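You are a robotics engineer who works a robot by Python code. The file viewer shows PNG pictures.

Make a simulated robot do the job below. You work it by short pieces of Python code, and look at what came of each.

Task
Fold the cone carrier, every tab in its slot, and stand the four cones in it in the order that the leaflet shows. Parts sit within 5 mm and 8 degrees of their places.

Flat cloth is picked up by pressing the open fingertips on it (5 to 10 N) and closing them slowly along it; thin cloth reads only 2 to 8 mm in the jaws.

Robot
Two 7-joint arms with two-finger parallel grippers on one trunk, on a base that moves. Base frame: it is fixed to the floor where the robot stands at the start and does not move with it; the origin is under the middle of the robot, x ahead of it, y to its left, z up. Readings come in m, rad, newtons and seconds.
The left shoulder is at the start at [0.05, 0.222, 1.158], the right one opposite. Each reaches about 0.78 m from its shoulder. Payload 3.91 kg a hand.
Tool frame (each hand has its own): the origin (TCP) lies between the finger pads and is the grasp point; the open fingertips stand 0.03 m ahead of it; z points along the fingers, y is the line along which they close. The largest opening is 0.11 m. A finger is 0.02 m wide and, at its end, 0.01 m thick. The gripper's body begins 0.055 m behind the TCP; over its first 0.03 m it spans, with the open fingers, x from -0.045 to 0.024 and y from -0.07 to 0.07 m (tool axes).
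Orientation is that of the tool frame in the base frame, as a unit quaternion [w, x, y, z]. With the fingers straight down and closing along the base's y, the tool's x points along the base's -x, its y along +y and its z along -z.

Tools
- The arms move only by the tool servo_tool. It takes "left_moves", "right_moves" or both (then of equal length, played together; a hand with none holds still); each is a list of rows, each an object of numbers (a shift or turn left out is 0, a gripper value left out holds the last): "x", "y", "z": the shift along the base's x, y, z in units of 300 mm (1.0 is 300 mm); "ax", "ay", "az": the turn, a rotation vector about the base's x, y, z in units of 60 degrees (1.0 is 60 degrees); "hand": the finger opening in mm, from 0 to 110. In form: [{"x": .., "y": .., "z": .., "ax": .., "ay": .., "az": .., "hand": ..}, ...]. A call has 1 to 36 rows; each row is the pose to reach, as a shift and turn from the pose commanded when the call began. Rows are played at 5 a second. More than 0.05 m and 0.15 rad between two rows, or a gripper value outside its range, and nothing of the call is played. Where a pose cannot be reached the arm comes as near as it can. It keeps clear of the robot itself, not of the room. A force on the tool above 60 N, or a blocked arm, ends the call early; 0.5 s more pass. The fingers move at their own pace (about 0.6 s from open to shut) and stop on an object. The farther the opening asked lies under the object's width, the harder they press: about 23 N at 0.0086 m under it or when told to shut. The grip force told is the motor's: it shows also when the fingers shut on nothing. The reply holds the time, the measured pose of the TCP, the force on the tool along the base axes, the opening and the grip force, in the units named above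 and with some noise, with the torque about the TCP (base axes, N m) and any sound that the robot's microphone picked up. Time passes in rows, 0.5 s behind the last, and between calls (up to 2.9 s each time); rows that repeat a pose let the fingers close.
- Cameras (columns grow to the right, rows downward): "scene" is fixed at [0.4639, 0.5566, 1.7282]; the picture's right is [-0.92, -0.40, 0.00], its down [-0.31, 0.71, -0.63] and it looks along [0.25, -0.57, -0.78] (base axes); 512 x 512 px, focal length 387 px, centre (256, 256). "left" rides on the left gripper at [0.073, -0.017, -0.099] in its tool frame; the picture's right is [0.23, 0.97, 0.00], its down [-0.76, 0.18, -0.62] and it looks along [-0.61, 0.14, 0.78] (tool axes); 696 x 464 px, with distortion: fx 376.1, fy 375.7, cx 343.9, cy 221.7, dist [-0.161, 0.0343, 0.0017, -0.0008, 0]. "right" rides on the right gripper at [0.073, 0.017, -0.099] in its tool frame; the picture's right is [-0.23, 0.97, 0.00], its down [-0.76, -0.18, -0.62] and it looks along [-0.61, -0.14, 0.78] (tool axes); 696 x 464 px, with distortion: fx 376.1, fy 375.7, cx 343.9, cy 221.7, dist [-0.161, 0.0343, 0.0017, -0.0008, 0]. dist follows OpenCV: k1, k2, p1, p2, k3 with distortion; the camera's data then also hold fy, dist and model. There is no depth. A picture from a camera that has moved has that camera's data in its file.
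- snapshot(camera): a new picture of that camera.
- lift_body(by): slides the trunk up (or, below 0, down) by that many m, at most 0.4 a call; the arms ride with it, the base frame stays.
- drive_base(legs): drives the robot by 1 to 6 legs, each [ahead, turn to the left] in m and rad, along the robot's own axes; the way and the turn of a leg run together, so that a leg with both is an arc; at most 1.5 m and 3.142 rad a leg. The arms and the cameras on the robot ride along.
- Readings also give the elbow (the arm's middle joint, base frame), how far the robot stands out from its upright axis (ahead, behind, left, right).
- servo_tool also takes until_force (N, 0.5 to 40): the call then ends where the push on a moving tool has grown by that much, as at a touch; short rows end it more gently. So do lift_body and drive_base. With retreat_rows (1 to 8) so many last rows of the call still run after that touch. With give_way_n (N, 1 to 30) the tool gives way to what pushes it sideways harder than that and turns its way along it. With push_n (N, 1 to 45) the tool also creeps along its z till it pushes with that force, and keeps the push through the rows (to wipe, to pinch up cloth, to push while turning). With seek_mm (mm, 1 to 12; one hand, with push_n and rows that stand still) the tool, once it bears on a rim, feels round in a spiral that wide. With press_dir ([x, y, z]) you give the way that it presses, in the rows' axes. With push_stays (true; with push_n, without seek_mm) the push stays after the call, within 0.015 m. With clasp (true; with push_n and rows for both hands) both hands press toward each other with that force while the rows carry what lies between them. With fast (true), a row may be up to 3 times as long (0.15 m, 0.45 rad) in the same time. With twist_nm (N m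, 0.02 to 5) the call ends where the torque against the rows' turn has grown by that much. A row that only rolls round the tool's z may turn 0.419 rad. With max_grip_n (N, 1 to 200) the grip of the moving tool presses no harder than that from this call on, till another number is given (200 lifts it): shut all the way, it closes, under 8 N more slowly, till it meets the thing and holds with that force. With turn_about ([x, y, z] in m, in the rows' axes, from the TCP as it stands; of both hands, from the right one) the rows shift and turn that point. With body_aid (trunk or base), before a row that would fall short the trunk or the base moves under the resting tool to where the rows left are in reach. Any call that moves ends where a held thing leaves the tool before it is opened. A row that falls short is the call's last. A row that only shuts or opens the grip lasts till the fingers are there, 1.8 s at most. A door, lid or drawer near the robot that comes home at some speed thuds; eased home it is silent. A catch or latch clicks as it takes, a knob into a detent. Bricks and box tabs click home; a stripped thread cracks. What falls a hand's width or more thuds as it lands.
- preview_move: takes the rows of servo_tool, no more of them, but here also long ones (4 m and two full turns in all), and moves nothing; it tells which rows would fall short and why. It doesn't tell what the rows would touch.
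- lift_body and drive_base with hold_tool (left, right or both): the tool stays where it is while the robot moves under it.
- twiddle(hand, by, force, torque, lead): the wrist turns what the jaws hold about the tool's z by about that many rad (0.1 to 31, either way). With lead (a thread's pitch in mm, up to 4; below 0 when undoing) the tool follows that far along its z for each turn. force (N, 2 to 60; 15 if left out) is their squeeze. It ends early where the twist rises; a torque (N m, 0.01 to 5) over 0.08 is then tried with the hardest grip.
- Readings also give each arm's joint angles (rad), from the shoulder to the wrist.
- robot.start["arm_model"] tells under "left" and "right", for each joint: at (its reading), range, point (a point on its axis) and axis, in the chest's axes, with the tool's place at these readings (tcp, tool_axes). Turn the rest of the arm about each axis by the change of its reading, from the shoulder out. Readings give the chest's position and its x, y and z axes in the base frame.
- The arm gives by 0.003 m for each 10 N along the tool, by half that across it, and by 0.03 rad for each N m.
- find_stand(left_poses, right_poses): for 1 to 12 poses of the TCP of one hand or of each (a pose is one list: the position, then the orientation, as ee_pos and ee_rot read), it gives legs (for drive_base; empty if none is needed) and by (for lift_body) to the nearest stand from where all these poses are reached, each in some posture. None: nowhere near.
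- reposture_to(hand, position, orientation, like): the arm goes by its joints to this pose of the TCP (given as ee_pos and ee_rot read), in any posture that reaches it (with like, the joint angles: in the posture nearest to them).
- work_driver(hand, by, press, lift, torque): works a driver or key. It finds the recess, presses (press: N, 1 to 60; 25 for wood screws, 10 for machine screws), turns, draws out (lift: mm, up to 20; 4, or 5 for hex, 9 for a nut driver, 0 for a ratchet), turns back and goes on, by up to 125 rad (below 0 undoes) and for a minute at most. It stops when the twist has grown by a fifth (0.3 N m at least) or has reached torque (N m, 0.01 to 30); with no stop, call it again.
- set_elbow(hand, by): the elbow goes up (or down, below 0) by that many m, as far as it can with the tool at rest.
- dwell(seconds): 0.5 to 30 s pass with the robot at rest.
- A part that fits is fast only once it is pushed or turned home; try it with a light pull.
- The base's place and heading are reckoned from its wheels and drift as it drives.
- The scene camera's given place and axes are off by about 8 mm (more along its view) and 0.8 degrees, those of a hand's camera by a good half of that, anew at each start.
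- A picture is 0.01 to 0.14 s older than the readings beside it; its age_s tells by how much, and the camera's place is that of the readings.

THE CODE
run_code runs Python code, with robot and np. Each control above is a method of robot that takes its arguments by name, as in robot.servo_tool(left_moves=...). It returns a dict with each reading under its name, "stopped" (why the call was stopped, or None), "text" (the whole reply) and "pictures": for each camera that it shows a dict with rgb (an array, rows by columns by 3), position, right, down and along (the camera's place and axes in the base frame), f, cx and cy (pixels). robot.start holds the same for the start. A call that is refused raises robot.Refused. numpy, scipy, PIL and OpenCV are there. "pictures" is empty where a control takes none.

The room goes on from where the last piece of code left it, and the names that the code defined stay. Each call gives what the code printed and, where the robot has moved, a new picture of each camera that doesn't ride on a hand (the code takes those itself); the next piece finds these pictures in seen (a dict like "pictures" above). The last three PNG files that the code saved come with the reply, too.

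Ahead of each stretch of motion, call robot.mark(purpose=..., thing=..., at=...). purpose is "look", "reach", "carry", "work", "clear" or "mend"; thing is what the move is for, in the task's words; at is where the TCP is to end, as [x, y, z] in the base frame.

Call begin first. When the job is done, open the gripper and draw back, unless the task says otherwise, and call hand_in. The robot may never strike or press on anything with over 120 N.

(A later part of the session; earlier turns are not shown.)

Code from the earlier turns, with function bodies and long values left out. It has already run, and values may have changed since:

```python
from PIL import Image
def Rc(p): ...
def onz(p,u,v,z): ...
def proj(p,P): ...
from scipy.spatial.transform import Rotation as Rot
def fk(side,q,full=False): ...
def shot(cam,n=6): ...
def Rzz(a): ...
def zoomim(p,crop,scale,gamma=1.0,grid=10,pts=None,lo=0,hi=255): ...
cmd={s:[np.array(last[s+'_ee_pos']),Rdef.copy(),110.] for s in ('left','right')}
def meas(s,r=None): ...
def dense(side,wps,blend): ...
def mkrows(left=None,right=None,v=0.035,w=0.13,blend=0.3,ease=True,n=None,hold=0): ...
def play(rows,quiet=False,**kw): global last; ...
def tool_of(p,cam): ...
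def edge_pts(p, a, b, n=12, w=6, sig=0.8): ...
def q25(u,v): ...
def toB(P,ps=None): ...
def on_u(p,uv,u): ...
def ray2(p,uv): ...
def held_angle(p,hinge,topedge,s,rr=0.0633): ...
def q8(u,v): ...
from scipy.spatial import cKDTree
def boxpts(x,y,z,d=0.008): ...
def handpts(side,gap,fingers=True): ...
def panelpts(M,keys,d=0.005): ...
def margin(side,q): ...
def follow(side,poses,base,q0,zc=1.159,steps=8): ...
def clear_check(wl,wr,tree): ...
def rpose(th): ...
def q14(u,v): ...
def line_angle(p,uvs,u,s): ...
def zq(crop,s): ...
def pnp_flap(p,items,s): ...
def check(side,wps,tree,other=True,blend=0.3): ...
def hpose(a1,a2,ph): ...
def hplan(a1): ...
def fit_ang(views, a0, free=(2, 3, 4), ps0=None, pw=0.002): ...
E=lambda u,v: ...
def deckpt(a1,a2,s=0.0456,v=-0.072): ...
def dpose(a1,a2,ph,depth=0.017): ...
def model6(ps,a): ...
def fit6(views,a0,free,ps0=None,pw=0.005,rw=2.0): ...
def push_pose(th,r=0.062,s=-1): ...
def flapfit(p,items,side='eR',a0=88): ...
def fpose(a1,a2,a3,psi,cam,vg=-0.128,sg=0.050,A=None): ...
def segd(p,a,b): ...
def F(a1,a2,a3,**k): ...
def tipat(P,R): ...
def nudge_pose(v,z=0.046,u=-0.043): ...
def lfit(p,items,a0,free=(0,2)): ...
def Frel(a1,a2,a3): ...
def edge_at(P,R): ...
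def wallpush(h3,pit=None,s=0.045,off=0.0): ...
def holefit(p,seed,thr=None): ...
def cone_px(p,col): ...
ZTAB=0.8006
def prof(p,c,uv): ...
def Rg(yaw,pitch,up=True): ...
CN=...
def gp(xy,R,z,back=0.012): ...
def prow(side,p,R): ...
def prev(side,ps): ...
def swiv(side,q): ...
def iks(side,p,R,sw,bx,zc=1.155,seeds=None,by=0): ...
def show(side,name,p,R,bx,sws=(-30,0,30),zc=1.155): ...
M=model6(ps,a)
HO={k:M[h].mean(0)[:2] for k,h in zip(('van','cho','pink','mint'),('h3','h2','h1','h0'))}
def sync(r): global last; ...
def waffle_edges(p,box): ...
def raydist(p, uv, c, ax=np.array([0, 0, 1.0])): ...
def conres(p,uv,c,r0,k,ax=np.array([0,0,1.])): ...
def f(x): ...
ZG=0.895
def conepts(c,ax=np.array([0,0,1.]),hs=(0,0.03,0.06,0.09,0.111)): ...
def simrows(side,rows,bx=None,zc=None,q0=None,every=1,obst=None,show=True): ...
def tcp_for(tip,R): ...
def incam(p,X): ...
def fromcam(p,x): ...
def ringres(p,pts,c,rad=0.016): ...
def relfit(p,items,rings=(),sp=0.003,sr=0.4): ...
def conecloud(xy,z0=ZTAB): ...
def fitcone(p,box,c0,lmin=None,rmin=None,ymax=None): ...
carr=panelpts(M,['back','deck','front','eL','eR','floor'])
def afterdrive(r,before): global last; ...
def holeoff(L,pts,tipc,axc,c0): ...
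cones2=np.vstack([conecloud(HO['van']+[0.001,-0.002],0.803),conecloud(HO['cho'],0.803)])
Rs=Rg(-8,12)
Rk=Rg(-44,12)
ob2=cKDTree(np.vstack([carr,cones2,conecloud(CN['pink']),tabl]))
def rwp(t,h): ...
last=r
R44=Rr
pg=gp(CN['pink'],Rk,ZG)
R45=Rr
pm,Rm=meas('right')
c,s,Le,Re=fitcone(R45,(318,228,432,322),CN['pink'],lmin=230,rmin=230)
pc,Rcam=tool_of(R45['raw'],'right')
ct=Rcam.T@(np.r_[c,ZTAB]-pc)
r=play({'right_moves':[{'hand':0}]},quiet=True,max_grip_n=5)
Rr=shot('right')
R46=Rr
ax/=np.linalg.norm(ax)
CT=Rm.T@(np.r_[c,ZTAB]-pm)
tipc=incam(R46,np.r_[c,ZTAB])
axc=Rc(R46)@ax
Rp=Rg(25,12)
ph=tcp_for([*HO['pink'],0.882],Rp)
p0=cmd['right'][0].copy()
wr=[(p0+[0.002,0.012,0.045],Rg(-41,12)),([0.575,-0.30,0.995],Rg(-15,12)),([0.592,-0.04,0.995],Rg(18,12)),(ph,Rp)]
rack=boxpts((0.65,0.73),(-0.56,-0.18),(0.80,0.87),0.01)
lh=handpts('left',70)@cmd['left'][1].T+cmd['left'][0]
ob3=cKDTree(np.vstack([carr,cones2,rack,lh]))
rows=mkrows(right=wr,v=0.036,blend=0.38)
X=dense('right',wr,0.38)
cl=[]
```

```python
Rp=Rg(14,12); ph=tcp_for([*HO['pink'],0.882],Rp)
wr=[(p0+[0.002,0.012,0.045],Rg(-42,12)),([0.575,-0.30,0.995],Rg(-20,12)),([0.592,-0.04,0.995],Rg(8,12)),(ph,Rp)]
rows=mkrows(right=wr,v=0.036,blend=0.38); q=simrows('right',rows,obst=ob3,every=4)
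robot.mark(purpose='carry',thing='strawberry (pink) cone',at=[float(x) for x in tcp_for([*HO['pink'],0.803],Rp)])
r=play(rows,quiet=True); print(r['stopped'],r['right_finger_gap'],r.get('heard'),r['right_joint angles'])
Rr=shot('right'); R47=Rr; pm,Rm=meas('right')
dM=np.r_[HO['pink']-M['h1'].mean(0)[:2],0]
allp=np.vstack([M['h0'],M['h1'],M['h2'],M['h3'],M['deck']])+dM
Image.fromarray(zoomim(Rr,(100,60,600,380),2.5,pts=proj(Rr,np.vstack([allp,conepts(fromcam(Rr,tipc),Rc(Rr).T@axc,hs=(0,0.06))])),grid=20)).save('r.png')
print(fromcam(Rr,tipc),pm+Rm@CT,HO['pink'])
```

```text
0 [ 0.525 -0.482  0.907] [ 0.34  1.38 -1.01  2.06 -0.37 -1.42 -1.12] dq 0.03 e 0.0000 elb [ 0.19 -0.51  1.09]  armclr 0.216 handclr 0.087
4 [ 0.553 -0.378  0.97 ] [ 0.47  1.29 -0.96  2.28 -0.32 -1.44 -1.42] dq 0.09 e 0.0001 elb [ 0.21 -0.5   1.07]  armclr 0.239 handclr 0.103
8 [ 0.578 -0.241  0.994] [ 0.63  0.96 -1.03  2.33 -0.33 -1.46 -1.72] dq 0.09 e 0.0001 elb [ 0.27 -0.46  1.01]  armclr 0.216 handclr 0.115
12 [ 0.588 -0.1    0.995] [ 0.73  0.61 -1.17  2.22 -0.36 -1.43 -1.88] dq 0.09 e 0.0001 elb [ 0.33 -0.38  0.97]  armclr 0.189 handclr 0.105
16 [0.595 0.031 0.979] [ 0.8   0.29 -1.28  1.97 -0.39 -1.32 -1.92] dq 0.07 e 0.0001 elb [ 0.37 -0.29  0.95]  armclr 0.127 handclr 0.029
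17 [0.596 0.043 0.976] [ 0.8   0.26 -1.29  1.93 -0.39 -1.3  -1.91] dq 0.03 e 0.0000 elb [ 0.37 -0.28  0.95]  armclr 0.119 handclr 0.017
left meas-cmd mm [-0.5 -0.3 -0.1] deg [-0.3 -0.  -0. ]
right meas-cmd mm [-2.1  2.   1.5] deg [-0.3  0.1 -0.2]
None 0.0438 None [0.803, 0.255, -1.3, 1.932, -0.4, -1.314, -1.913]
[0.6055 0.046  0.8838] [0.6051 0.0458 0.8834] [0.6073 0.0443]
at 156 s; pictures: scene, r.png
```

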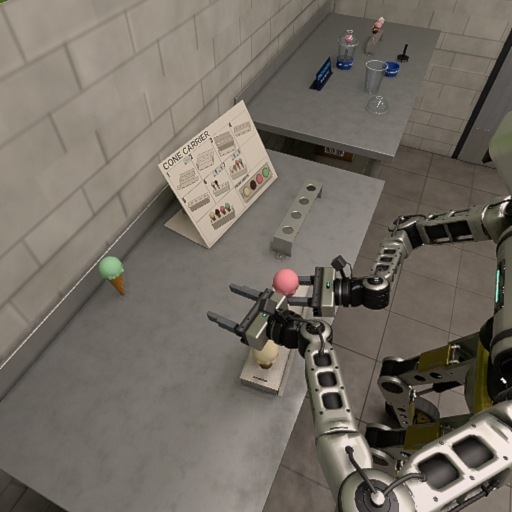

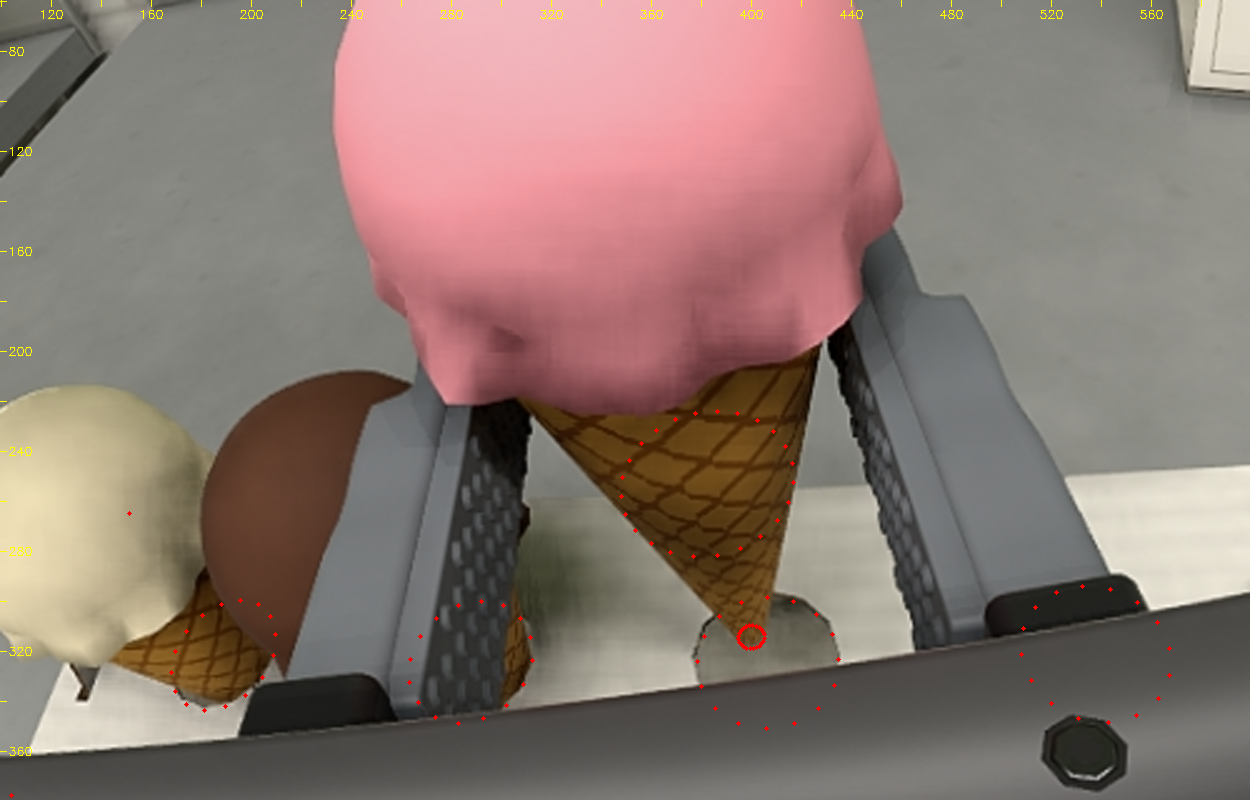

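```python
p1=tcp_for([HO['pink'][0],HO['pink'][1]-0.0005,0.824],Rp)
r=play(mkrows(right=[(p1,Rp)],v=0.016),quiet=True); print(r['stopped'],r['right_contact_force'],r.get('heard'))
Rr=shot('right'); R48=Rr; pm,Rm=meas('right')
Image.fromarray(zoomim(Rr,(180,80,500,340),4,pts=proj(Rr,M['h1']+dM),grid=20)).save('r.png')
```

```text
left meas-cmd mm [-0.5 -0.1 -0.1] deg [-0.2 -0.  -0.1]
right meas-cmd mm [0.3 0.2 0.3] deg [-0.3  0.1 -0.2]
None [0.1, -0.1, 0.2] None
at 158 s; pictures: scene, r.png
```

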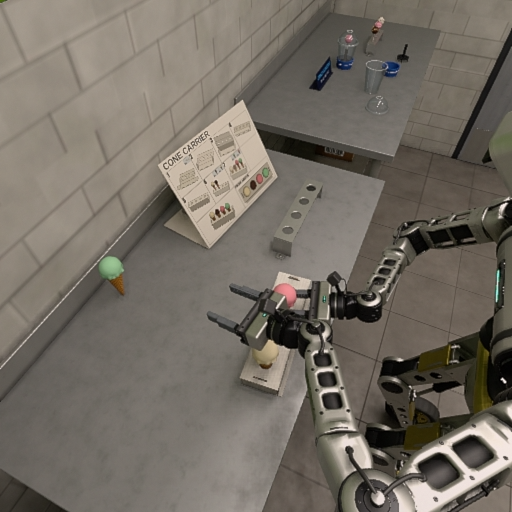

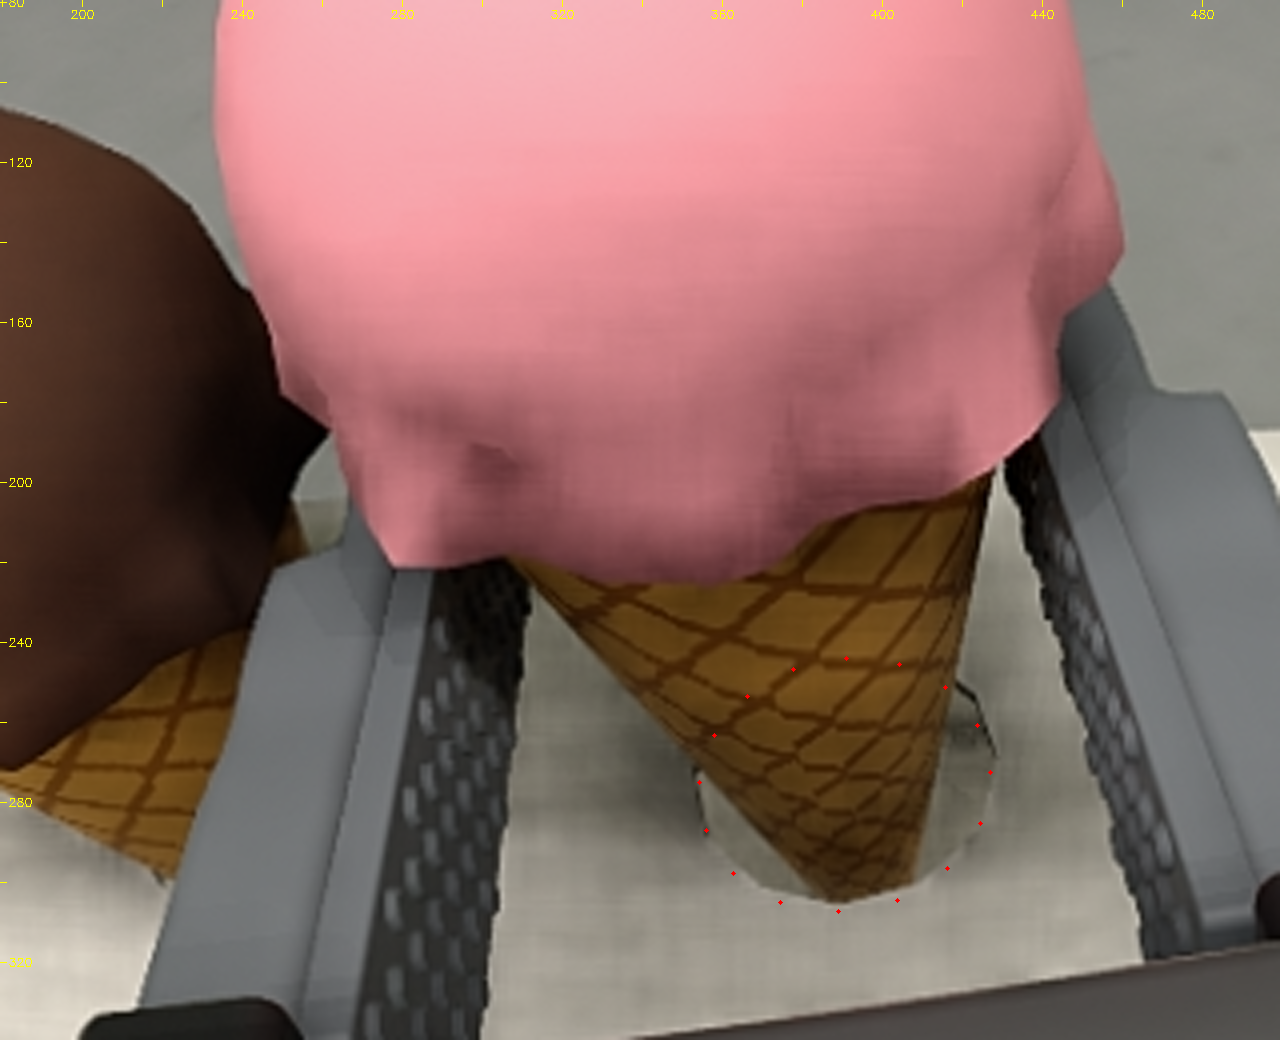

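```python
off,t,hc3=holeoff(R48,[(353,272),(356,288),(370,301),(389,305.5),(408,301),(422.5,289),(428.8,269),(423.5,254),(418.5,249.5)],tipc,axc,HO['pink'])
print('frill in tool',Rm.T@(onz(R48,262,187,0.917)-pm),Rm.T@(onz(R48,243,236,0.917)-pm))
assert np.linalg.norm(off)<0.004
d=np.r_[-off*0.7,0]
p2=cmd['right'][0]+d-[0,0,t[2]-0.8025]; print(p2-cmd['right'][0])
r=play(mkrows(right=[(cmd['right'][0]+d-[0,0,0.008],Rp),(p2,Rp)],v=0.005,ease=False,blend=0),until_force=2,quiet=True); print(r['stopped'],r['right_contact_force'],r['right_finger_gap'],r.get('heard'))
Rr=shot('right'); R49=Rr; pm,Rm=meas('right'); print('tip',pm+Rm@CT,fromcam(Rr,tipc))
Image.fromarray(zoomim(Rr,(140,60,500,340),3.5,pts=proj(Rr,M['h1']+dM),grid=20)).save('r.png')
```

```text
hole [0.6084 0.0443 0.0166] tip [0.6079 0.0447 0.8241] off mm [-0.4651  1.0878]
frill in tool [ 0.0045 -0.0398  0.0276] [-0.0003 -0.0444  0.0054]
[ 0.0003 -0.0008 -0.0216]
left meas-cmd mm [-0.5 -0.1 -0.1] deg [-0.2 -0.  -0.1]
right meas-cmd mm [0.7 0.4 0.2] deg [-0.3 -0.1 -0.2]
None [-0.1, -0.3, -0.5] 0.0438 None
tip [0.6085 0.0429 0.8026] [0.6068 0.0431 0.8026]
at 159 s; pictures: scene, r.png
```

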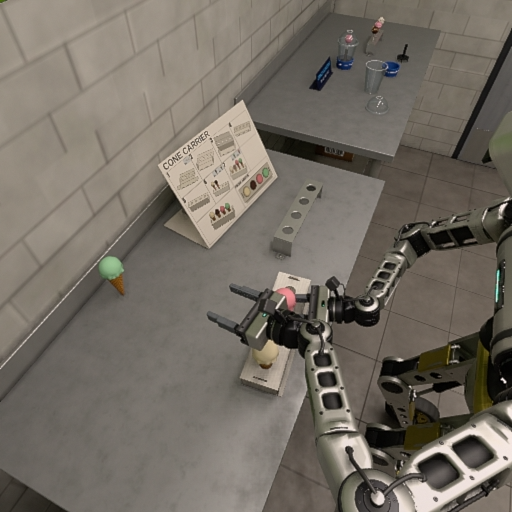

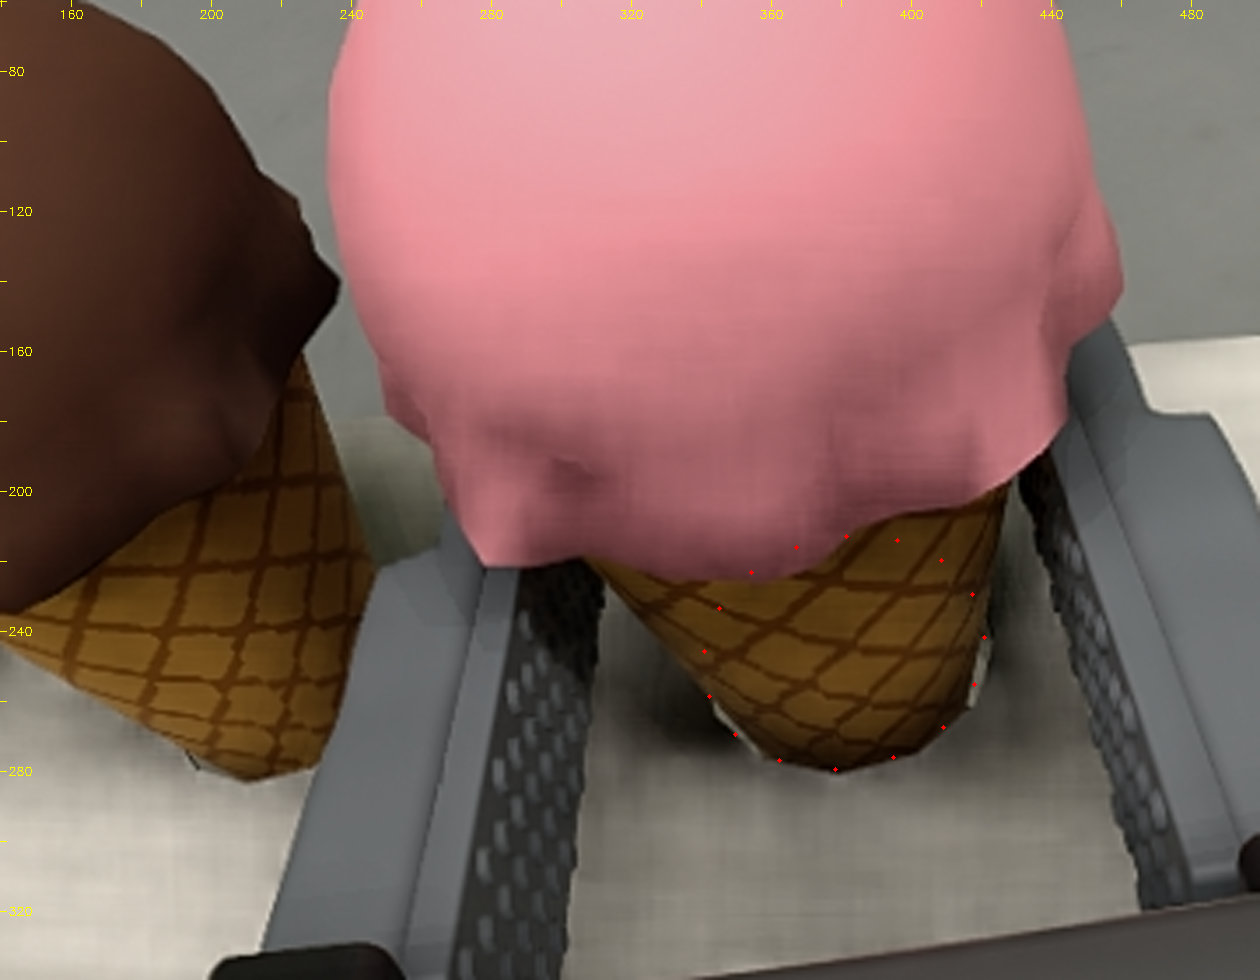

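```python
p0=cmd['right'][0].copy(); hd=Rp[:,2].copy(); hd[2]=0; hd/=np.linalg.norm(hd); cmd['right'][2]=54.
cones3=np.vstack([cones2,conecloud(HO['pink'],0.803)]); vobst=cKDTree(cones3)
Rpk=Rg(35,12); ppk=np.array([0.49,-0.265,0.965])
wr=[(p0-0.066*hd+[0,0,0.003],Rp,54),([0.505,-0.09,0.925],Rg(20,12),62),(ppk,Rpk,70)]
rows=mkrows(right=wr,v=0.032,blend=0.25); rows['right_moves']=[{'hand':54}]+rows['right_moves']
q=simrows('right',rows,obst=cKDTree(np.vstack([carr,cones3,rack])))
prev('right',[(w[0],w[1]) for w in wr])
DF=0.18
ob4=cKDTree(np.vstack([carr,cones3,rack,boxpts((0.85,1.05),(-0.55,-0.10),(0.80,1.05),0.02)]))
P=fk('right',q,True)[2]+last['chest position']; arm=np.vstack([P[a]+(P[b]-P[a])*np.linspace(0,1,20)[:,None] for a,b in((1,3),(3,5))])
Pl=fk('left',last['left_joint angles'],True)[2]+last['chest position']; arml=np.vstack([Pl[a]+(Pl[b]-Pl[a])*np.linspace(0,1,20)[:,None] for a,b in((1,3),(3,5))])
W=handpts('right',70)@Rpk.T+ppk
for d in np.linspace(0,DF+0.01,5): print(round(d,2),[round(ob4.query(X_+[d,0,0])[0].min()-r_,3) for X_,r_ in ((W,0),(arm,0.055),(lh,0),(arml,0.055))])
```

```text
0 [0.596 0.042 0.897] [ 0.69  0.27 -1.38  1.77 -0.58 -1.16 -1.74] dq 0.01 e 0.0000 elb [ 0.35 -0.28  0.93]  armclr 0.111 handclr 0.005
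1 [0.586 0.039 0.897] [ 0.68  0.28 -1.39  1.8  -0.6  -1.19 -1.74] dq 0.04 e 0.0000 elb [ 0.34 -0.29  0.93]  armclr 0.122 handclr 0.005
2 [0.564 0.034 0.898] [ 0.64  0.31 -1.41  1.88 -0.63 -1.23 -1.75] dq 0.08 e 0.0000 elb [ 0.34 -0.3   0.93]  armclr 0.144 handclr 0.009
3 [0.537 0.023 0.9  ] [ 0.6   0.36 -1.43  1.98 -0.66 -1.29 -1.76] dq 0.10 e 0.0001 elb [ 0.32 -0.31  0.92]  armclr 0.171 handclr 0.017
4 [ 0.525 -0.003  0.906] [ 0.59  0.47 -1.44  2.09 -0.66 -1.27 -1.76] dq 0.11 e 0.0001 elb [ 0.32 -0.34  0.93]  armclr 0.186 handclr 0.027
5 [ 0.519 -0.032  0.912] [ 0.59  0.59 -1.43  2.19 -0.65 -1.23 -1.74] dq 0.12 e 0.0001 elb [ 0.31 -0.37  0.94]  armclr 0.196 handclr 0.036
6 [ 0.512 -0.06   0.918] [ 0.59  0.72 -1.43  2.27 -0.64 -1.17 -1.71] dq 0.13 e 0.0002 elb [ 0.29 -0.4   0.96]  armclr 0.207 handclr 0.047
7 [ 0.507 -0.089  0.925] [ 0.59  0.86 -1.42  2.34 -0.64 -1.09 -1.67] dq 0.14 e 0.0002 elb [ 0.28 -0.44  0.98]  armclr 0.219 handclr 0.061
8 [ 0.503 -0.117  0.931] [ 0.59  1.01 -1.4   2.38 -0.64 -0.97 -1.6 ] dq 0.15 e 0.0000 elb [ 0.26 -0.47  1.01]  armclr 0.233 handclr 0.079
9 [ 0.5   -0.146  0.938] [ 0.6   1.17 -1.38  2.41 -0.68 -0.83 -1.5 ] dq 0.15 e 0.0000 elb [ 0.24 -0.49  1.05]  armclr 0.250 handclr 0.091
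10 [ 0.498 -0.175  0.945] [ 0.59  1.32 -1.35  2.41 -0.75 -0.68 -1.36] dq 0.15 e 0.0000 elb [ 0.22 -0.51  1.08]  armclr 0.270 handclr 0.107
11 [ 0.495 -0.204  0.951] [ 0.57  1.46 -1.32  2.4  -0.91 -0.55 -1.15] dq 0.22 e 0.0000 elb [ 0.19 -0.52  1.11]  armclr 0.283 handclr 0.128
12 [ 0.493 -0.233  0.958] [ 0.56  1.58 -1.29  2.36 -1.19 -0.45 -0.82] dq 0.33 e 0.0000 elb [ 0.17 -0.52  1.14]  armclr 0.284 handclr 0.133
13 [ 0.491 -0.255  0.963] [ 0.57  1.66 -1.29  2.32 -1.48 -0.41 -0.49] dq 0.33 e 0.0000 elb [ 0.16 -0.52  1.16]  armclr 0.285 handclr 0.136
14 [ 0.49  -0.265  0.965] [ 0.57  1.69 -1.29  2.3  -1.63 -0.4  -0.33] dq 0.16 e 0.0002 elb [ 0.16 -0.52  1.17]  armclr 0.285 handclr 0.138
every row is in reach
0.0 [np.float64(0.138), np.float64(0.285), np.float64(0.06), np.float64(0.106)]
0.05 [np.float64(0.103), np.float64(0.242), np.float64(0.07), np.float64(0.086)]
0.1 [np.float64(0.081), np.float64(0.201), np.float64(0.079), np.float64(0.079)]
0.14 [np.float64(0.069), np.float64(0.162), np.float64(0.089), np.float64(0.085)]
0.19 [np.float64(0.062), np.float64(0.127), np.float64(0.099), np.float64(0.104)]
at 159 s; pictures: scene
```

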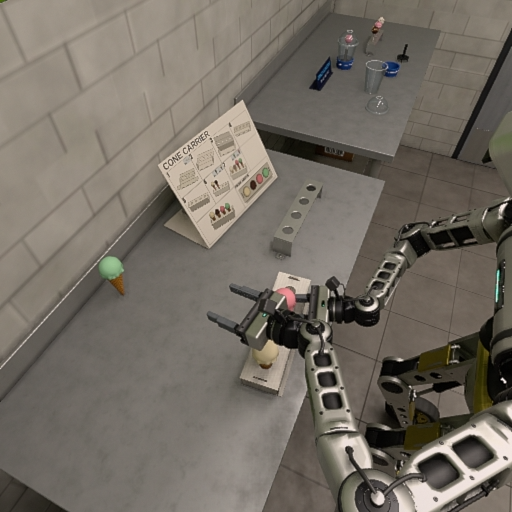

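```python
robot.mark(purpose='clear',thing='strawberry (pink) cone',at=[float(x) for x in ppk])
r=play(rows)
Rr=shot('right'); R50=Rr
Image.fromarray(zoomim(Rr,(0,0,696,464),1.8,grid=50)).save('r.png')
```

```text
stopped: None
t: 163.2
left_ee_pos: [0.6795, 0.1799, 1.0549]
left_ee_rot: [0.046, 0.775, -0.053, 0.628]
left_contact_force: [-1.1, -0.4, 0.6]
left_moment: [-0.02, -0.01, 0.01]
left_finger_gap: 0.0698
left_gripper_force: 0.0
left_joint angles: [1.707, 0.909, -1.951, 2.03, 0.01, -0.937, -1.368]
right_ee_pos: [0.4896, -0.265, 0.9646]
right_ee_rot: [-0.186, 0.742, 0.233, 0.601]
right_contact_force: [0.3, -0.6, 0.4]
right_moment: [-0.01, 0.01, 0.01]
right_finger_gap: 0.0688
right_gripper_force: 0.2
right_joint angles: [0.532, 1.689, -1.257, 2.297, -1.614, -0.408, -0.346]
right joints allow a turn about the tool's z of: [3.316, -2.618]
chest position: [0.1089, -0.0012, 1.1556]
left meas-cmd mm [-0.5 -0.1 -0.1] deg [-0.3 -0.  -0. ]
right meas-cmd mm [-0.4  0.  -0.4] deg [-0.2 -0.1 -0.3]
at 163 s; pictures: scene, r.png
```

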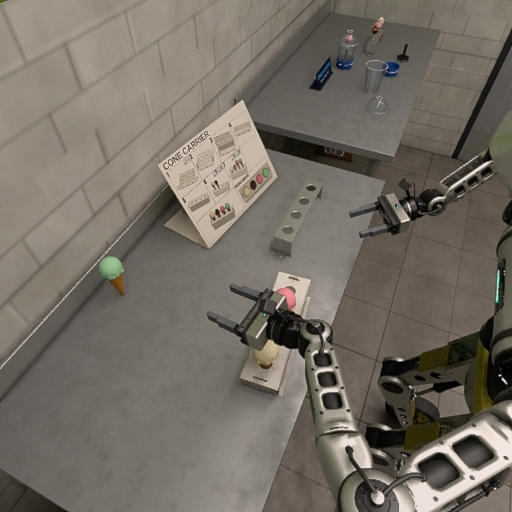

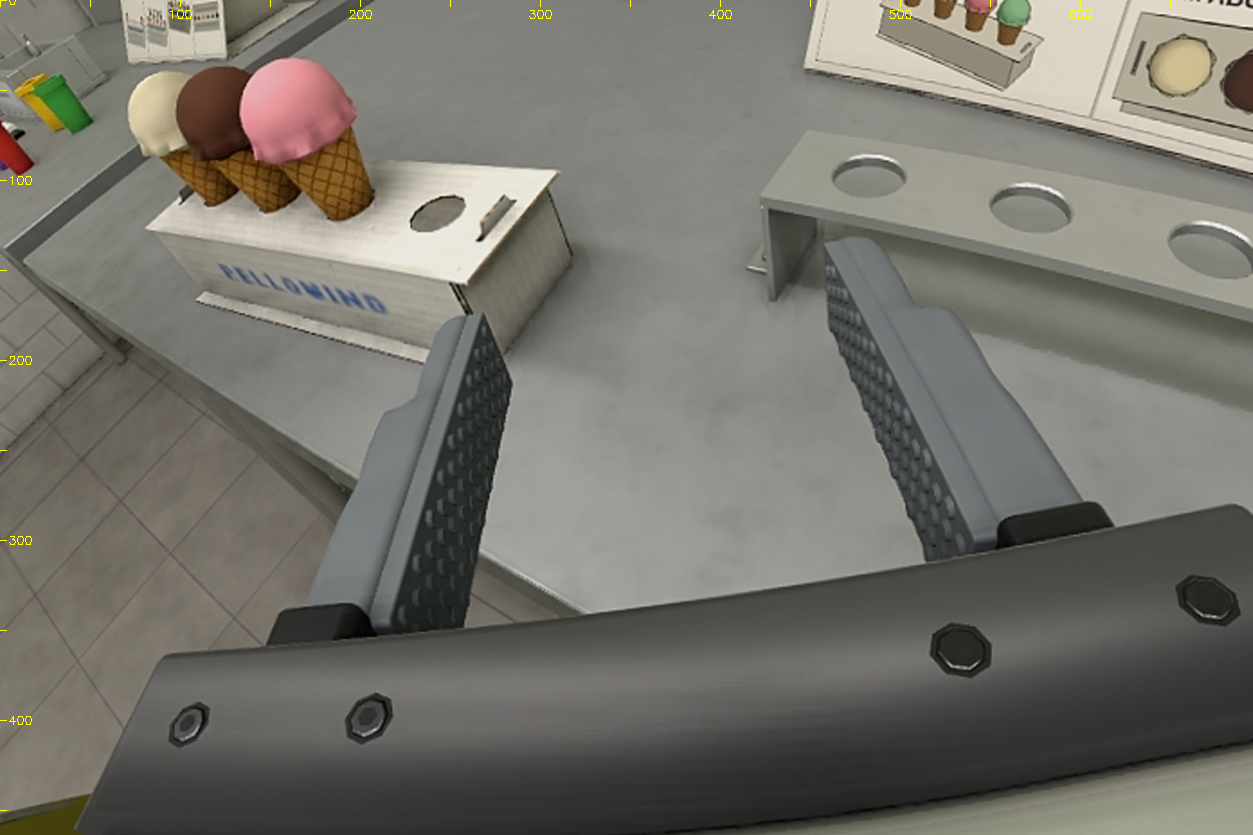

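```python
CN['mint']=np.array([1.0598,0.1378])+[-0.0022,-0.0015]
sv=[x.copy() if hasattr(x,'copy') else x for x in cmd['left']]; bx=last['chest position'][0]
for DF,yw in ((0.18,-5),):
    cmd['left'][0]=sv[0]+[DF,0,0]; Rn=Rg(yw,12)
    wl=[(gp(CN['mint'],Rn,0.925,0.11),Rn,70),(gp(CN['mint'],Rn,ZG+0.002,0.062),Rn,60),(gp(CN['mint'],Rn,ZG),Rn,58)]
    rows=mkrows(left=wl,v=0.025,blend=0.1); q=simrows('left',rows,bx=bx+DF,obst=vobst)
    cmd['left'][0]=wl[-1][0]; cmd['left'][1]=Rn; p0=wl[-1][0]
    CTl=np.array([-0.0894,-0.0002,0.0308]); Rp=Rg(13,12); DB=0.19
    ph=np.array([HO['mint'][0]+DB,HO['mint'][1],0.93])-Rp@CTl
    wl=[(p0+[-0.03,-0.012,0.045],Rg(yw+3,12)),([0.94,0.06,1.025],Rg(6,12)),(ph,Rp)]
    rows=mkrows(left=wl,v=0.032,blend=0.4); q=simrows('left',rows,bx=bx+DF,q0=q,obst=vobst)
    cmd['left'][0]=ph-[DB,0,0]; cmd['left'][1]=Rp
    pl=ph-[DB,0,0.127]
    rows=mkrows(left=[(pl,Rp),(pl-[0.066,0.012,0],Rg(9,12))],v=0.03,blend=0.05); q=simrows('left',rows,bx=bx+DF-DB,q0=q,obst=vobst)
cmd['left']=sv
```

```text
0 [0.865 0.178 1.048] [ 1.69  0.89 -1.95  2.01 -0.01 -0.94 -1.36] dq 0.02 e 0.0000 elb [0.54 0.44 1.17]  armclr 0.094 handclr 0.091
1 [0.874 0.174 1.034] [ 1.65  0.85 -1.95  1.95 -0.04 -0.94 -1.33] dq 0.05 e 0.0000 elb [0.55 0.43 1.16]  armclr 0.086 handclr 0.080
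2 [0.887 0.169 1.015] [ 1.6   0.8  -1.95  1.87 -0.09 -0.93 -1.29] dq 0.08 e 0.0001 elb [0.56 0.42 1.15]  armclr 0.079 handclr 0.068
3 [0.9   0.164 0.995] [ 1.55  0.74 -1.95  1.79 -0.13 -0.92 -1.25] dq 0.08 e 0.0001 elb [0.57 0.41 1.14]  armclr 0.073 handclr 0.059
4 [0.913 0.159 0.976] [ 1.5   0.69 -1.95  1.7  -0.16 -0.91 -1.22] dq 0.09 e 0.0001 elb [0.58 0.4  1.13]  armclr 0.068 handclr 0.053
5 [0.926 0.154 0.957] [ 1.46  0.63 -1.94  1.61 -0.2  -0.89 -1.18] dq 0.10 e 0.0001 elb [0.59 0.38 1.12]  armclr 0.064 handclr 0.054
6 [0.939 0.149 0.938] [ 1.41  0.58 -1.94  1.5  -0.23 -0.87 -1.14] dq 0.10 e 0.0001 elb [0.59 0.37 1.11]  armclr 0.061 handclr 0.062
7 [0.955 0.145 0.921] [ 1.37  0.51 -1.93  1.38 -0.26 -0.83 -1.11] dq 0.12 e 0.0001 elb [0.6  0.35 1.1 ]  armclr 0.060 handclr 0.075
8 [0.975 0.143 0.909] [ 1.34  0.45 -1.93  1.24 -0.29 -0.76 -1.07] dq 0.15 e 0.0001 elb [0.61 0.33 1.09]  armclr 0.063 handclr 0.095
9 [0.996 0.142 0.898] [ 1.31  0.38 -1.92  1.07 -0.32 -0.68 -1.02] dq 0.16 e 0.0002 elb [0.61 0.31 1.08]  armclr 0.061 handclr 0.117
10 [1.02  0.14  0.896] [ 1.29  0.29 -1.9   0.88 -0.34 -0.58 -0.99] dq 0.19 e 0.0000 elb [0.62 0.29 1.07]  armclr 0.060 handclr 0.141
11 [1.037 0.138 0.895] [ 1.27  0.21 -1.89  0.71 -0.38 -0.49 -0.94] dq 0.17 e 0.0000 elb [0.62 0.27 1.06]  armclr 0.055 handclr 0.158
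12 [1.046 0.137 0.895] [ 1.26  0.16 -1.89  0.61 -0.41 -0.43 -0.91] dq 0.10 e 0.0001 elb [0.62 0.25 1.06]  armclr 0.050 handclr 0.167
0 [1.04  0.135 0.903] [ 1.29  0.2  -1.9   0.71 -0.33 -0.49 -0.98] dq 0.10 e 0.0001 elb [0.62 0.26 1.07]  armclr 0.058 handclr 0.161
1 [1.028 0.13  0.921] [ 1.34  0.26 -1.91  0.88 -0.22 -0.6  -1.08] dq 0.17 e 0.0002 elb [0.62 0.28 1.08]  armclr 0.072 handclr 0.150
2 [1.012 0.121 0.943] [ 1.4   0.31 -1.92  1.05 -0.11 -0.73 -1.17] dq 0.17 e 0.0000 elb [0.62 0.29 1.1 ]  armclr 0.083 handclr 0.133
3 [0.996 0.108 0.962] [ 1.44  0.32 -1.91  1.18 -0.03 -0.85 -1.22] dq 0.13 e 0.0002 elb [0.62 0.3  1.11]  armclr 0.090 handclr 0.118
4 [0.979 0.094 0.981] [ 1.48  0.32 -1.9   1.29  0.03 -0.97 -1.27] dq 0.12 e 0.0001 elb [0.63 0.3  1.12]  armclr 0.096 handclr 0.108
5 [0.962 0.079 0.999] [ 1.51  0.31 -1.88  1.37  0.08 -1.09 -1.3 ] dq 0.12 e 0.0001 elb [0.63 0.3  1.13]  armclr 0.103 handclr 0.101
6 [0.941 0.063 1.013] [ 1.54  0.29 -1.87  1.45  0.12 -1.21 -1.32] dq 0.12 e 0.0001 elb [0.63 0.29 1.14]  armclr 0.103 handclr 0.092
7 [0.918 0.048 1.021] [ 1.55  0.27 -1.86  1.52  0.14 -1.33 -1.32] dq 0.12 e 0.0001 elb [0.63 0.28 1.14]  armclr 0.094 handclr 0.082
8 [0.894 0.032 1.024] [ 1.55  0.23 -1.85  1.58  0.16 -1.45 -1.31] dq 0.12 e 0.0001 elb [0.63 0.27 1.14]  armclr 0.084 handclr 0.072
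9 [0.87  0.017 1.024] [ 1.54  0.19 -1.84  1.64  0.17 -1.56 -1.3 ] dq 0.11 e 0.0001 elb [0.63 0.26 1.14]  armclr 0.076 handclr 0.067
10 [0.845 0.002 1.024] [ 1.53  0.14 -1.83  1.68  0.18 -1.67 -1.28] dq 0.11 e 0.0001 elb [0.64 0.25 1.14]  armclr 0.071 handclr 0.067
11 [ 0.82  -0.013  1.024] [ 1.52  0.09 -1.82  1.7   0.19 -1.77 -1.27] dq 0.10 e 0.0001 elb [0.64 0.23 1.14]  armclr 0.069 handclr 0.068
12 [ 0.802 -0.025  1.024] [ 1.51  0.04 -1.82  1.72  0.2  -1.85 -1.26] dq 0.08 e 0.0000 elb [0.64 0.21 1.13]  armclr 0.069 handclr 0.070
13 [ 0.793 -0.03   1.024] [ 1.5   0.02 -1.81  1.72  0.2  -1.88 -1.25] dq 0.03 e 0.0000 elb [0.64 0.21 1.13]  armclr 0.070 handclr 0.071
0 [ 0.603 -0.03   1.015] [ 1.49  0.01 -1.83  1.71  0.19 -1.88 -1.24] dq 0.02 e 0.0000 elb [0.45 0.21 1.13]  armclr 0.145 handclr 0.042
1 [ 0.603 -0.03   0.994] [ 1.45  0.   -1.86  1.69  0.16 -1.86 -1.21] dq 0.04 e 0.0000 elb [0.44 0.2  1.11]  armclr 0.136 handclr 0.024
2 [ 0.603 -0.03   0.968] [ 1.4  -0.01 -1.9   1.64  0.12 -1.84 -1.17] dq 0.05 e 0.0001 elb [0.44 0.2  1.1 ]  armclr 0.124 handclr 0.004
3 [ 0.603 -0.03   0.941] [ 1.36 -0.02 -1.95  1.59  0.09 -1.82 -1.14] dq 0.05 e 0.0001 elb [0.44 0.2  1.09]  armclr 0.115 handclr 0.000
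4 [ 0.603 -0.03   0.914] [ 1.31 -0.04 -1.98  1.53  0.06 -1.79 -1.1 ] dq 0.06 e 0.0001 elb [0.43 0.19 1.07]  armclr 0.108 handclr 0.001
5 [ 0.592 -0.032  0.897] [ 1.27 -0.05 -2.01  1.53  0.04 -1.8  -1.07] dq 0.04 e 0.0000 elb [0.43 0.19 1.06]  armclr 0.112 handclr 0.005
6 [ 0.566 -0.037  0.897] [ 1.26 -0.06 -2.03  1.61  0.02 -1.87 -1.06] dq 0.08 e 0.0001 elb [0.43 0.19 1.06]  armclr 0.120 handclr 0.016
7 [ 0.546 -0.04   0.897] [ 1.25 -0.07 -2.04  1.66  0.01 -1.92 -1.06] dq 0.05 e 0.0000 elb [0.43 0.18 1.05]  armclr 0.121 handclr 0.026
8 [ 0.537 -0.042  0.897] [ 1.25 -0.07 -2.05  1.68  0.   -1.94 -1.05] dq 0.02 e 0.0000 elb [0.43 0.18 1.05]  armclr 0.121 handclr 0.032
at 163 s; pictures: none, as the robot has not moved
```

```python
Rn=Rg(-8,12); pmp=gp(CN['mint'],Rn,0.925,0.11)
robot.mark(purpose='reach',thing='mint cone',at=[float(x) for x in gp(CN['mint'],Rn,ZG)])
bef=last
r=robot.drive_base(legs=[[0.18,0.0]]); afterdrive(r,bef); print(r['stopped'],r['robot x, y, heading'],r['chest position'],r.get('heard'),r['left_contact_force'],r['right_contact_force'])
L=shot('left'); L51=L
Image.fromarray(zoomim(L,(150,0,550,380),2.6,pts=proj(L,conepts(np.r_[CN['mint'],ZTAB])),grid=20)).save('l.png')
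```

```text
left meas-cmd [0.1 4.8 0.4] [-0.3 -0.   0.1]
right meas-cmd [1.7 3.3 0.8] [-0.2 -0.1 -0.1]
None [0.2862, -0.0044, -0.003] [0.2879, -0.0017, 1.1553] None [-0.5, -0.4, 0.1] [0.8, -0.4, -0.2]
at 165 s; pictures: scene, l.png
```

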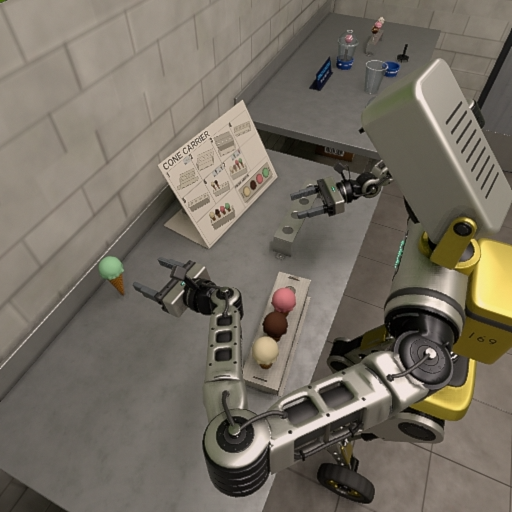

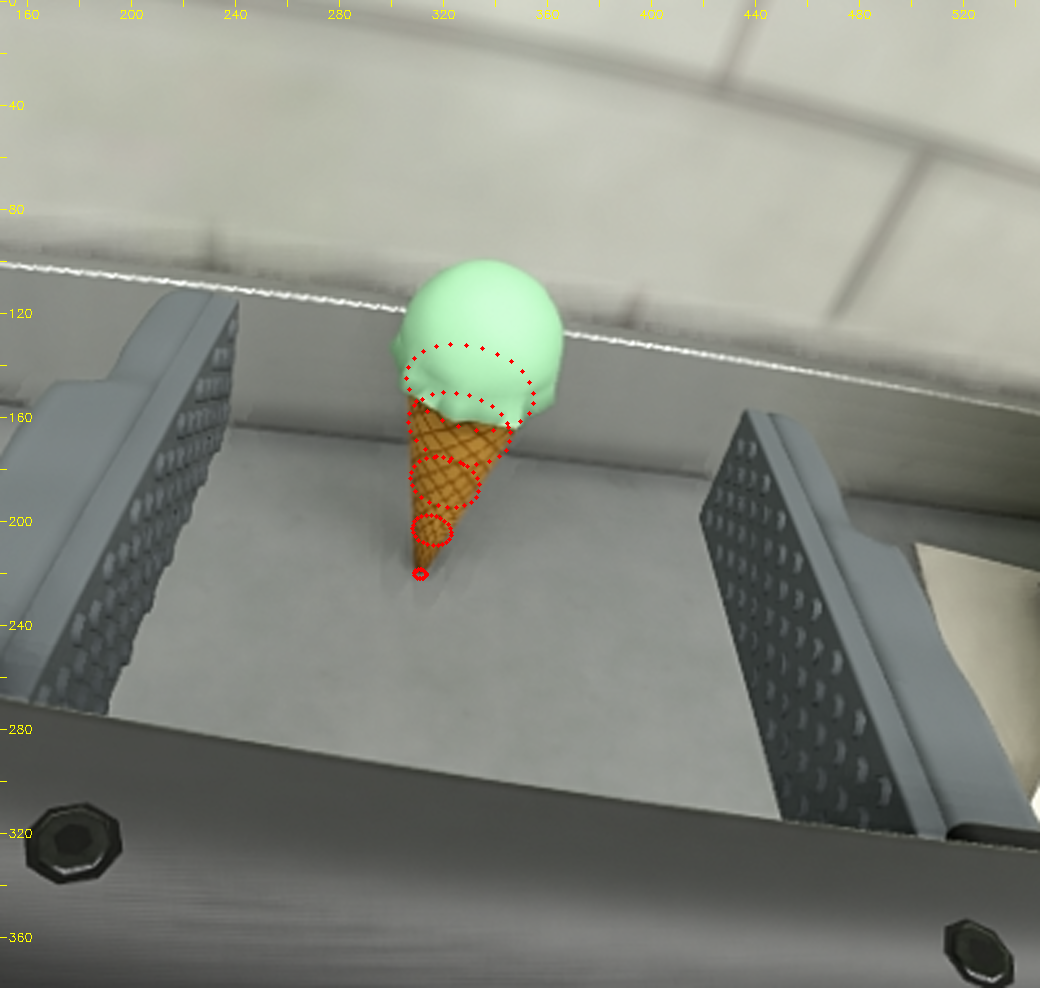

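```python
for s,o in (('left',[-0.0005,-0.0001,-0.0001]),('right',[-0.0004,0,-0.0004])):
    p,R=meas(s); print(s,np.round(1000*(tool_of(shot(s,1)['raw'],s)[0]-p),1)); cmd[s][0]=p-o
cmd['left'][1]=Rzz(-0.2)@Rs
c,s,Le,Re=fitcone(L51,(300,166,350,225),CN['mint'],lmin=168,rmin=168); print('mint',c,s,onz(L51,311,222.5,ZTAB))
wl=[(gp(CN['mint'],Rn,0.935,0.115),Rn,68),(gp(CN['mint'],Rn,ZG+0.004,0.075),Rn,62)]
rows=mkrows(left=wl,v=0.03,blend=0.3); q=simrows('left',rows,obst=vobst,every=2)
r=play(rows); print(r['left_elbow'])
L=shot('left'); L52=L
Image.fromarray(zoomim(L,(150,0,550,380),2.6,pts=proj(L,conepts(np.r_[CN['mint'],ZTAB])),grid=20)).save('l.png')
```

```text
left [-0.2  0.6 -1.8]
right [-0.6  0.9 -1.2]
mint [1.0603 0.1358] 0.27495056590649947 [1.0541 0.1364 0.8006]
0 [0.866 0.178 1.048] [ 1.69  0.89 -1.95  1.99 -0.01 -0.93 -1.36] dq 0.04 e 0.0000 elb [0.54 0.44 1.17]  armclr 0.094 handclr 0.091
2 [0.894 0.169 1.008] [ 1.58  0.79 -1.95  1.83 -0.11 -0.89 -1.27] dq 0.09 e 0.0001 elb [0.56 0.42 1.15]  armclr 0.078 handclr 0.065
4 [0.925 0.158 0.962] [ 1.47  0.67 -1.94  1.62 -0.22 -0.83 -1.18] dq 0.11 e 0.0001 elb [0.58 0.39 1.12]  armclr 0.069 handclr 0.058
6 [0.961 0.15  0.92 ] [ 1.36  0.54 -1.92  1.35 -0.32 -0.73 -1.08] dq 0.15 e 0.0002 elb [0.6  0.36 1.09]  armclr 0.065 handclr 0.081
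8 [0.983 0.147 0.899] [ 1.31  0.45 -1.9   1.16 -0.38 -0.65 -1.01] dq 0.06 e 0.0000 elb [0.6  0.33 1.08]  armclr 0.062 handclr 0.104
stopped: None
t: 167.2
left_ee_pos: [0.9831, 0.1454, 0.8985]
left_ee_rot: [0.047, 0.775, -0.054, 0.628]
left_contact_force: [-0.7, -0.9, 0.0]
left_moment: [0.0, 0.01, 0.0]
left_finger_gap: 0.064
left_gripper_force: 0.1
left_joint angles: [1.299, 0.452, -1.888, 1.162, -0.396, -0.648, -1.014]
right_ee_pos: [0.6699, -0.2662, 0.9659]
right_ee_rot: [-0.186, 0.742, 0.232, 0.601]
right_contact_force: [-0.1, -0.3, 0.6]
right_moment: [0.03, 0.0, 0.01]
right_finger_gap: 0.0688
right_gripper_force: 0.0
right_joint angles: [0.532, 1.691, -1.257, 2.299, -1.613, -0.408, -0.346]
left joints allow a turn about the tool's z of: [2.443, -5.934]
chest position: [0.2882, -0.0017, 1.155]
heard: thud, thud, thud
left meas-cmd mm [-0.2 -1.3 -0.5] deg [-0.3 -0.  -0.2]
right meas-cmd mm [-0.1 -0.1 -0.3] deg [-0.2 -0.1 -0.1]
[0.5989, 0.3332, 1.0758]
at 168 s; pictures: scene, l.png
```

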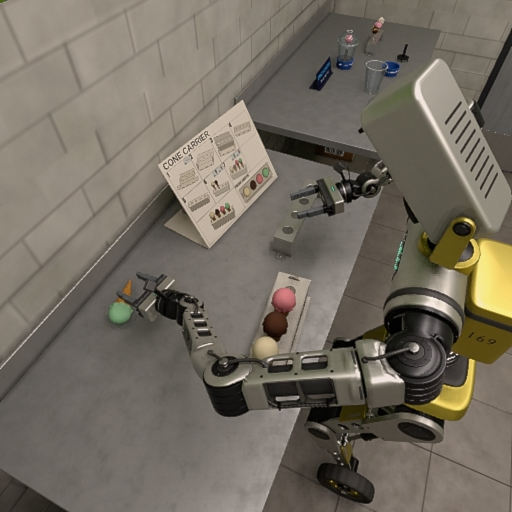

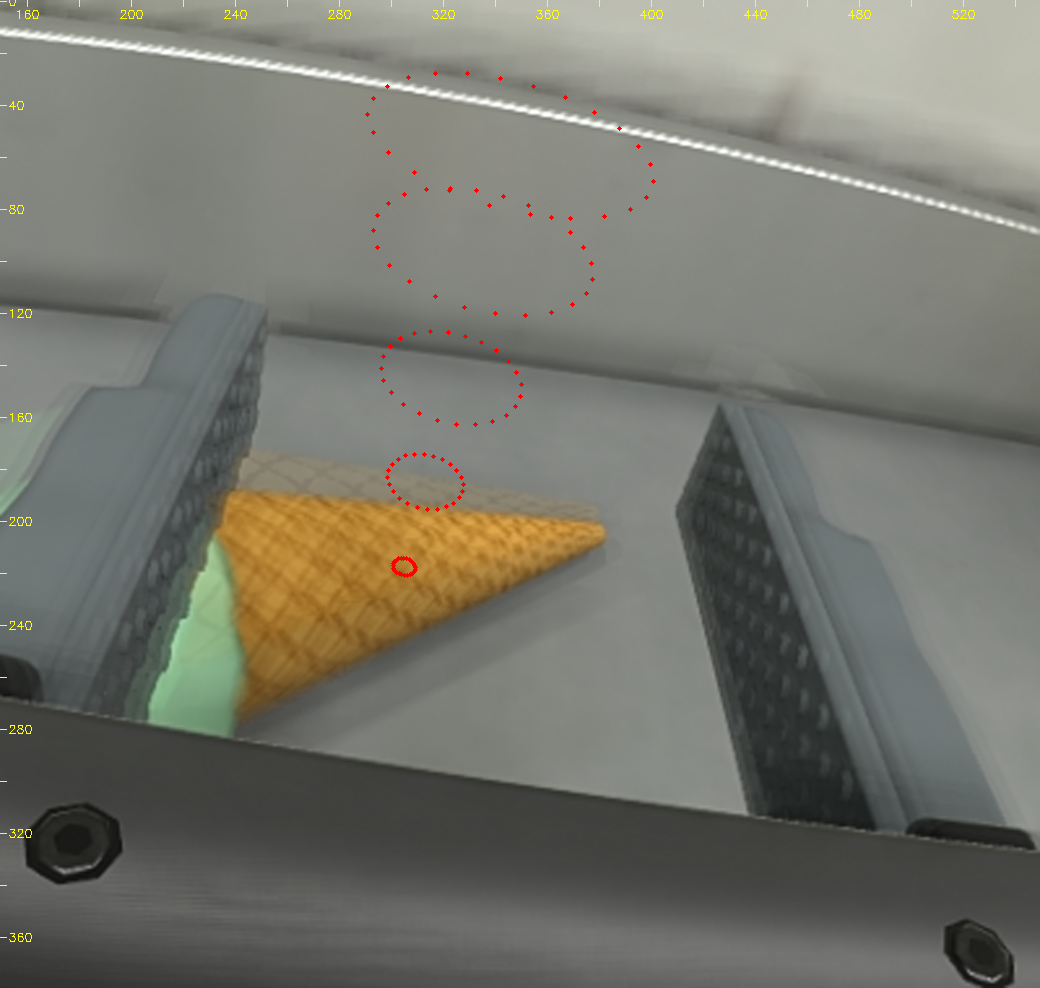

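```python
ims=[]
for i in range(4):
    r=robot.snapshot(camera='scene'); p=r['pictures']['scene']; ims.append(np.array(Image.fromarray(p['rgb'][255:345,85:175]).resize((450,450),Image.LANCZOS))); print(r.get('t'),r.get('heard'))
Image.fromarray(np.hstack(ims)).save('s.png')
L=shot('left',1); Image.fromarray(zoomim(L,(0,0,696,464),1.8,grid=50)).save('l.png')
```

```text
None None
None None
None None
None None
at 168 s; pictures: s.png, l.png
```

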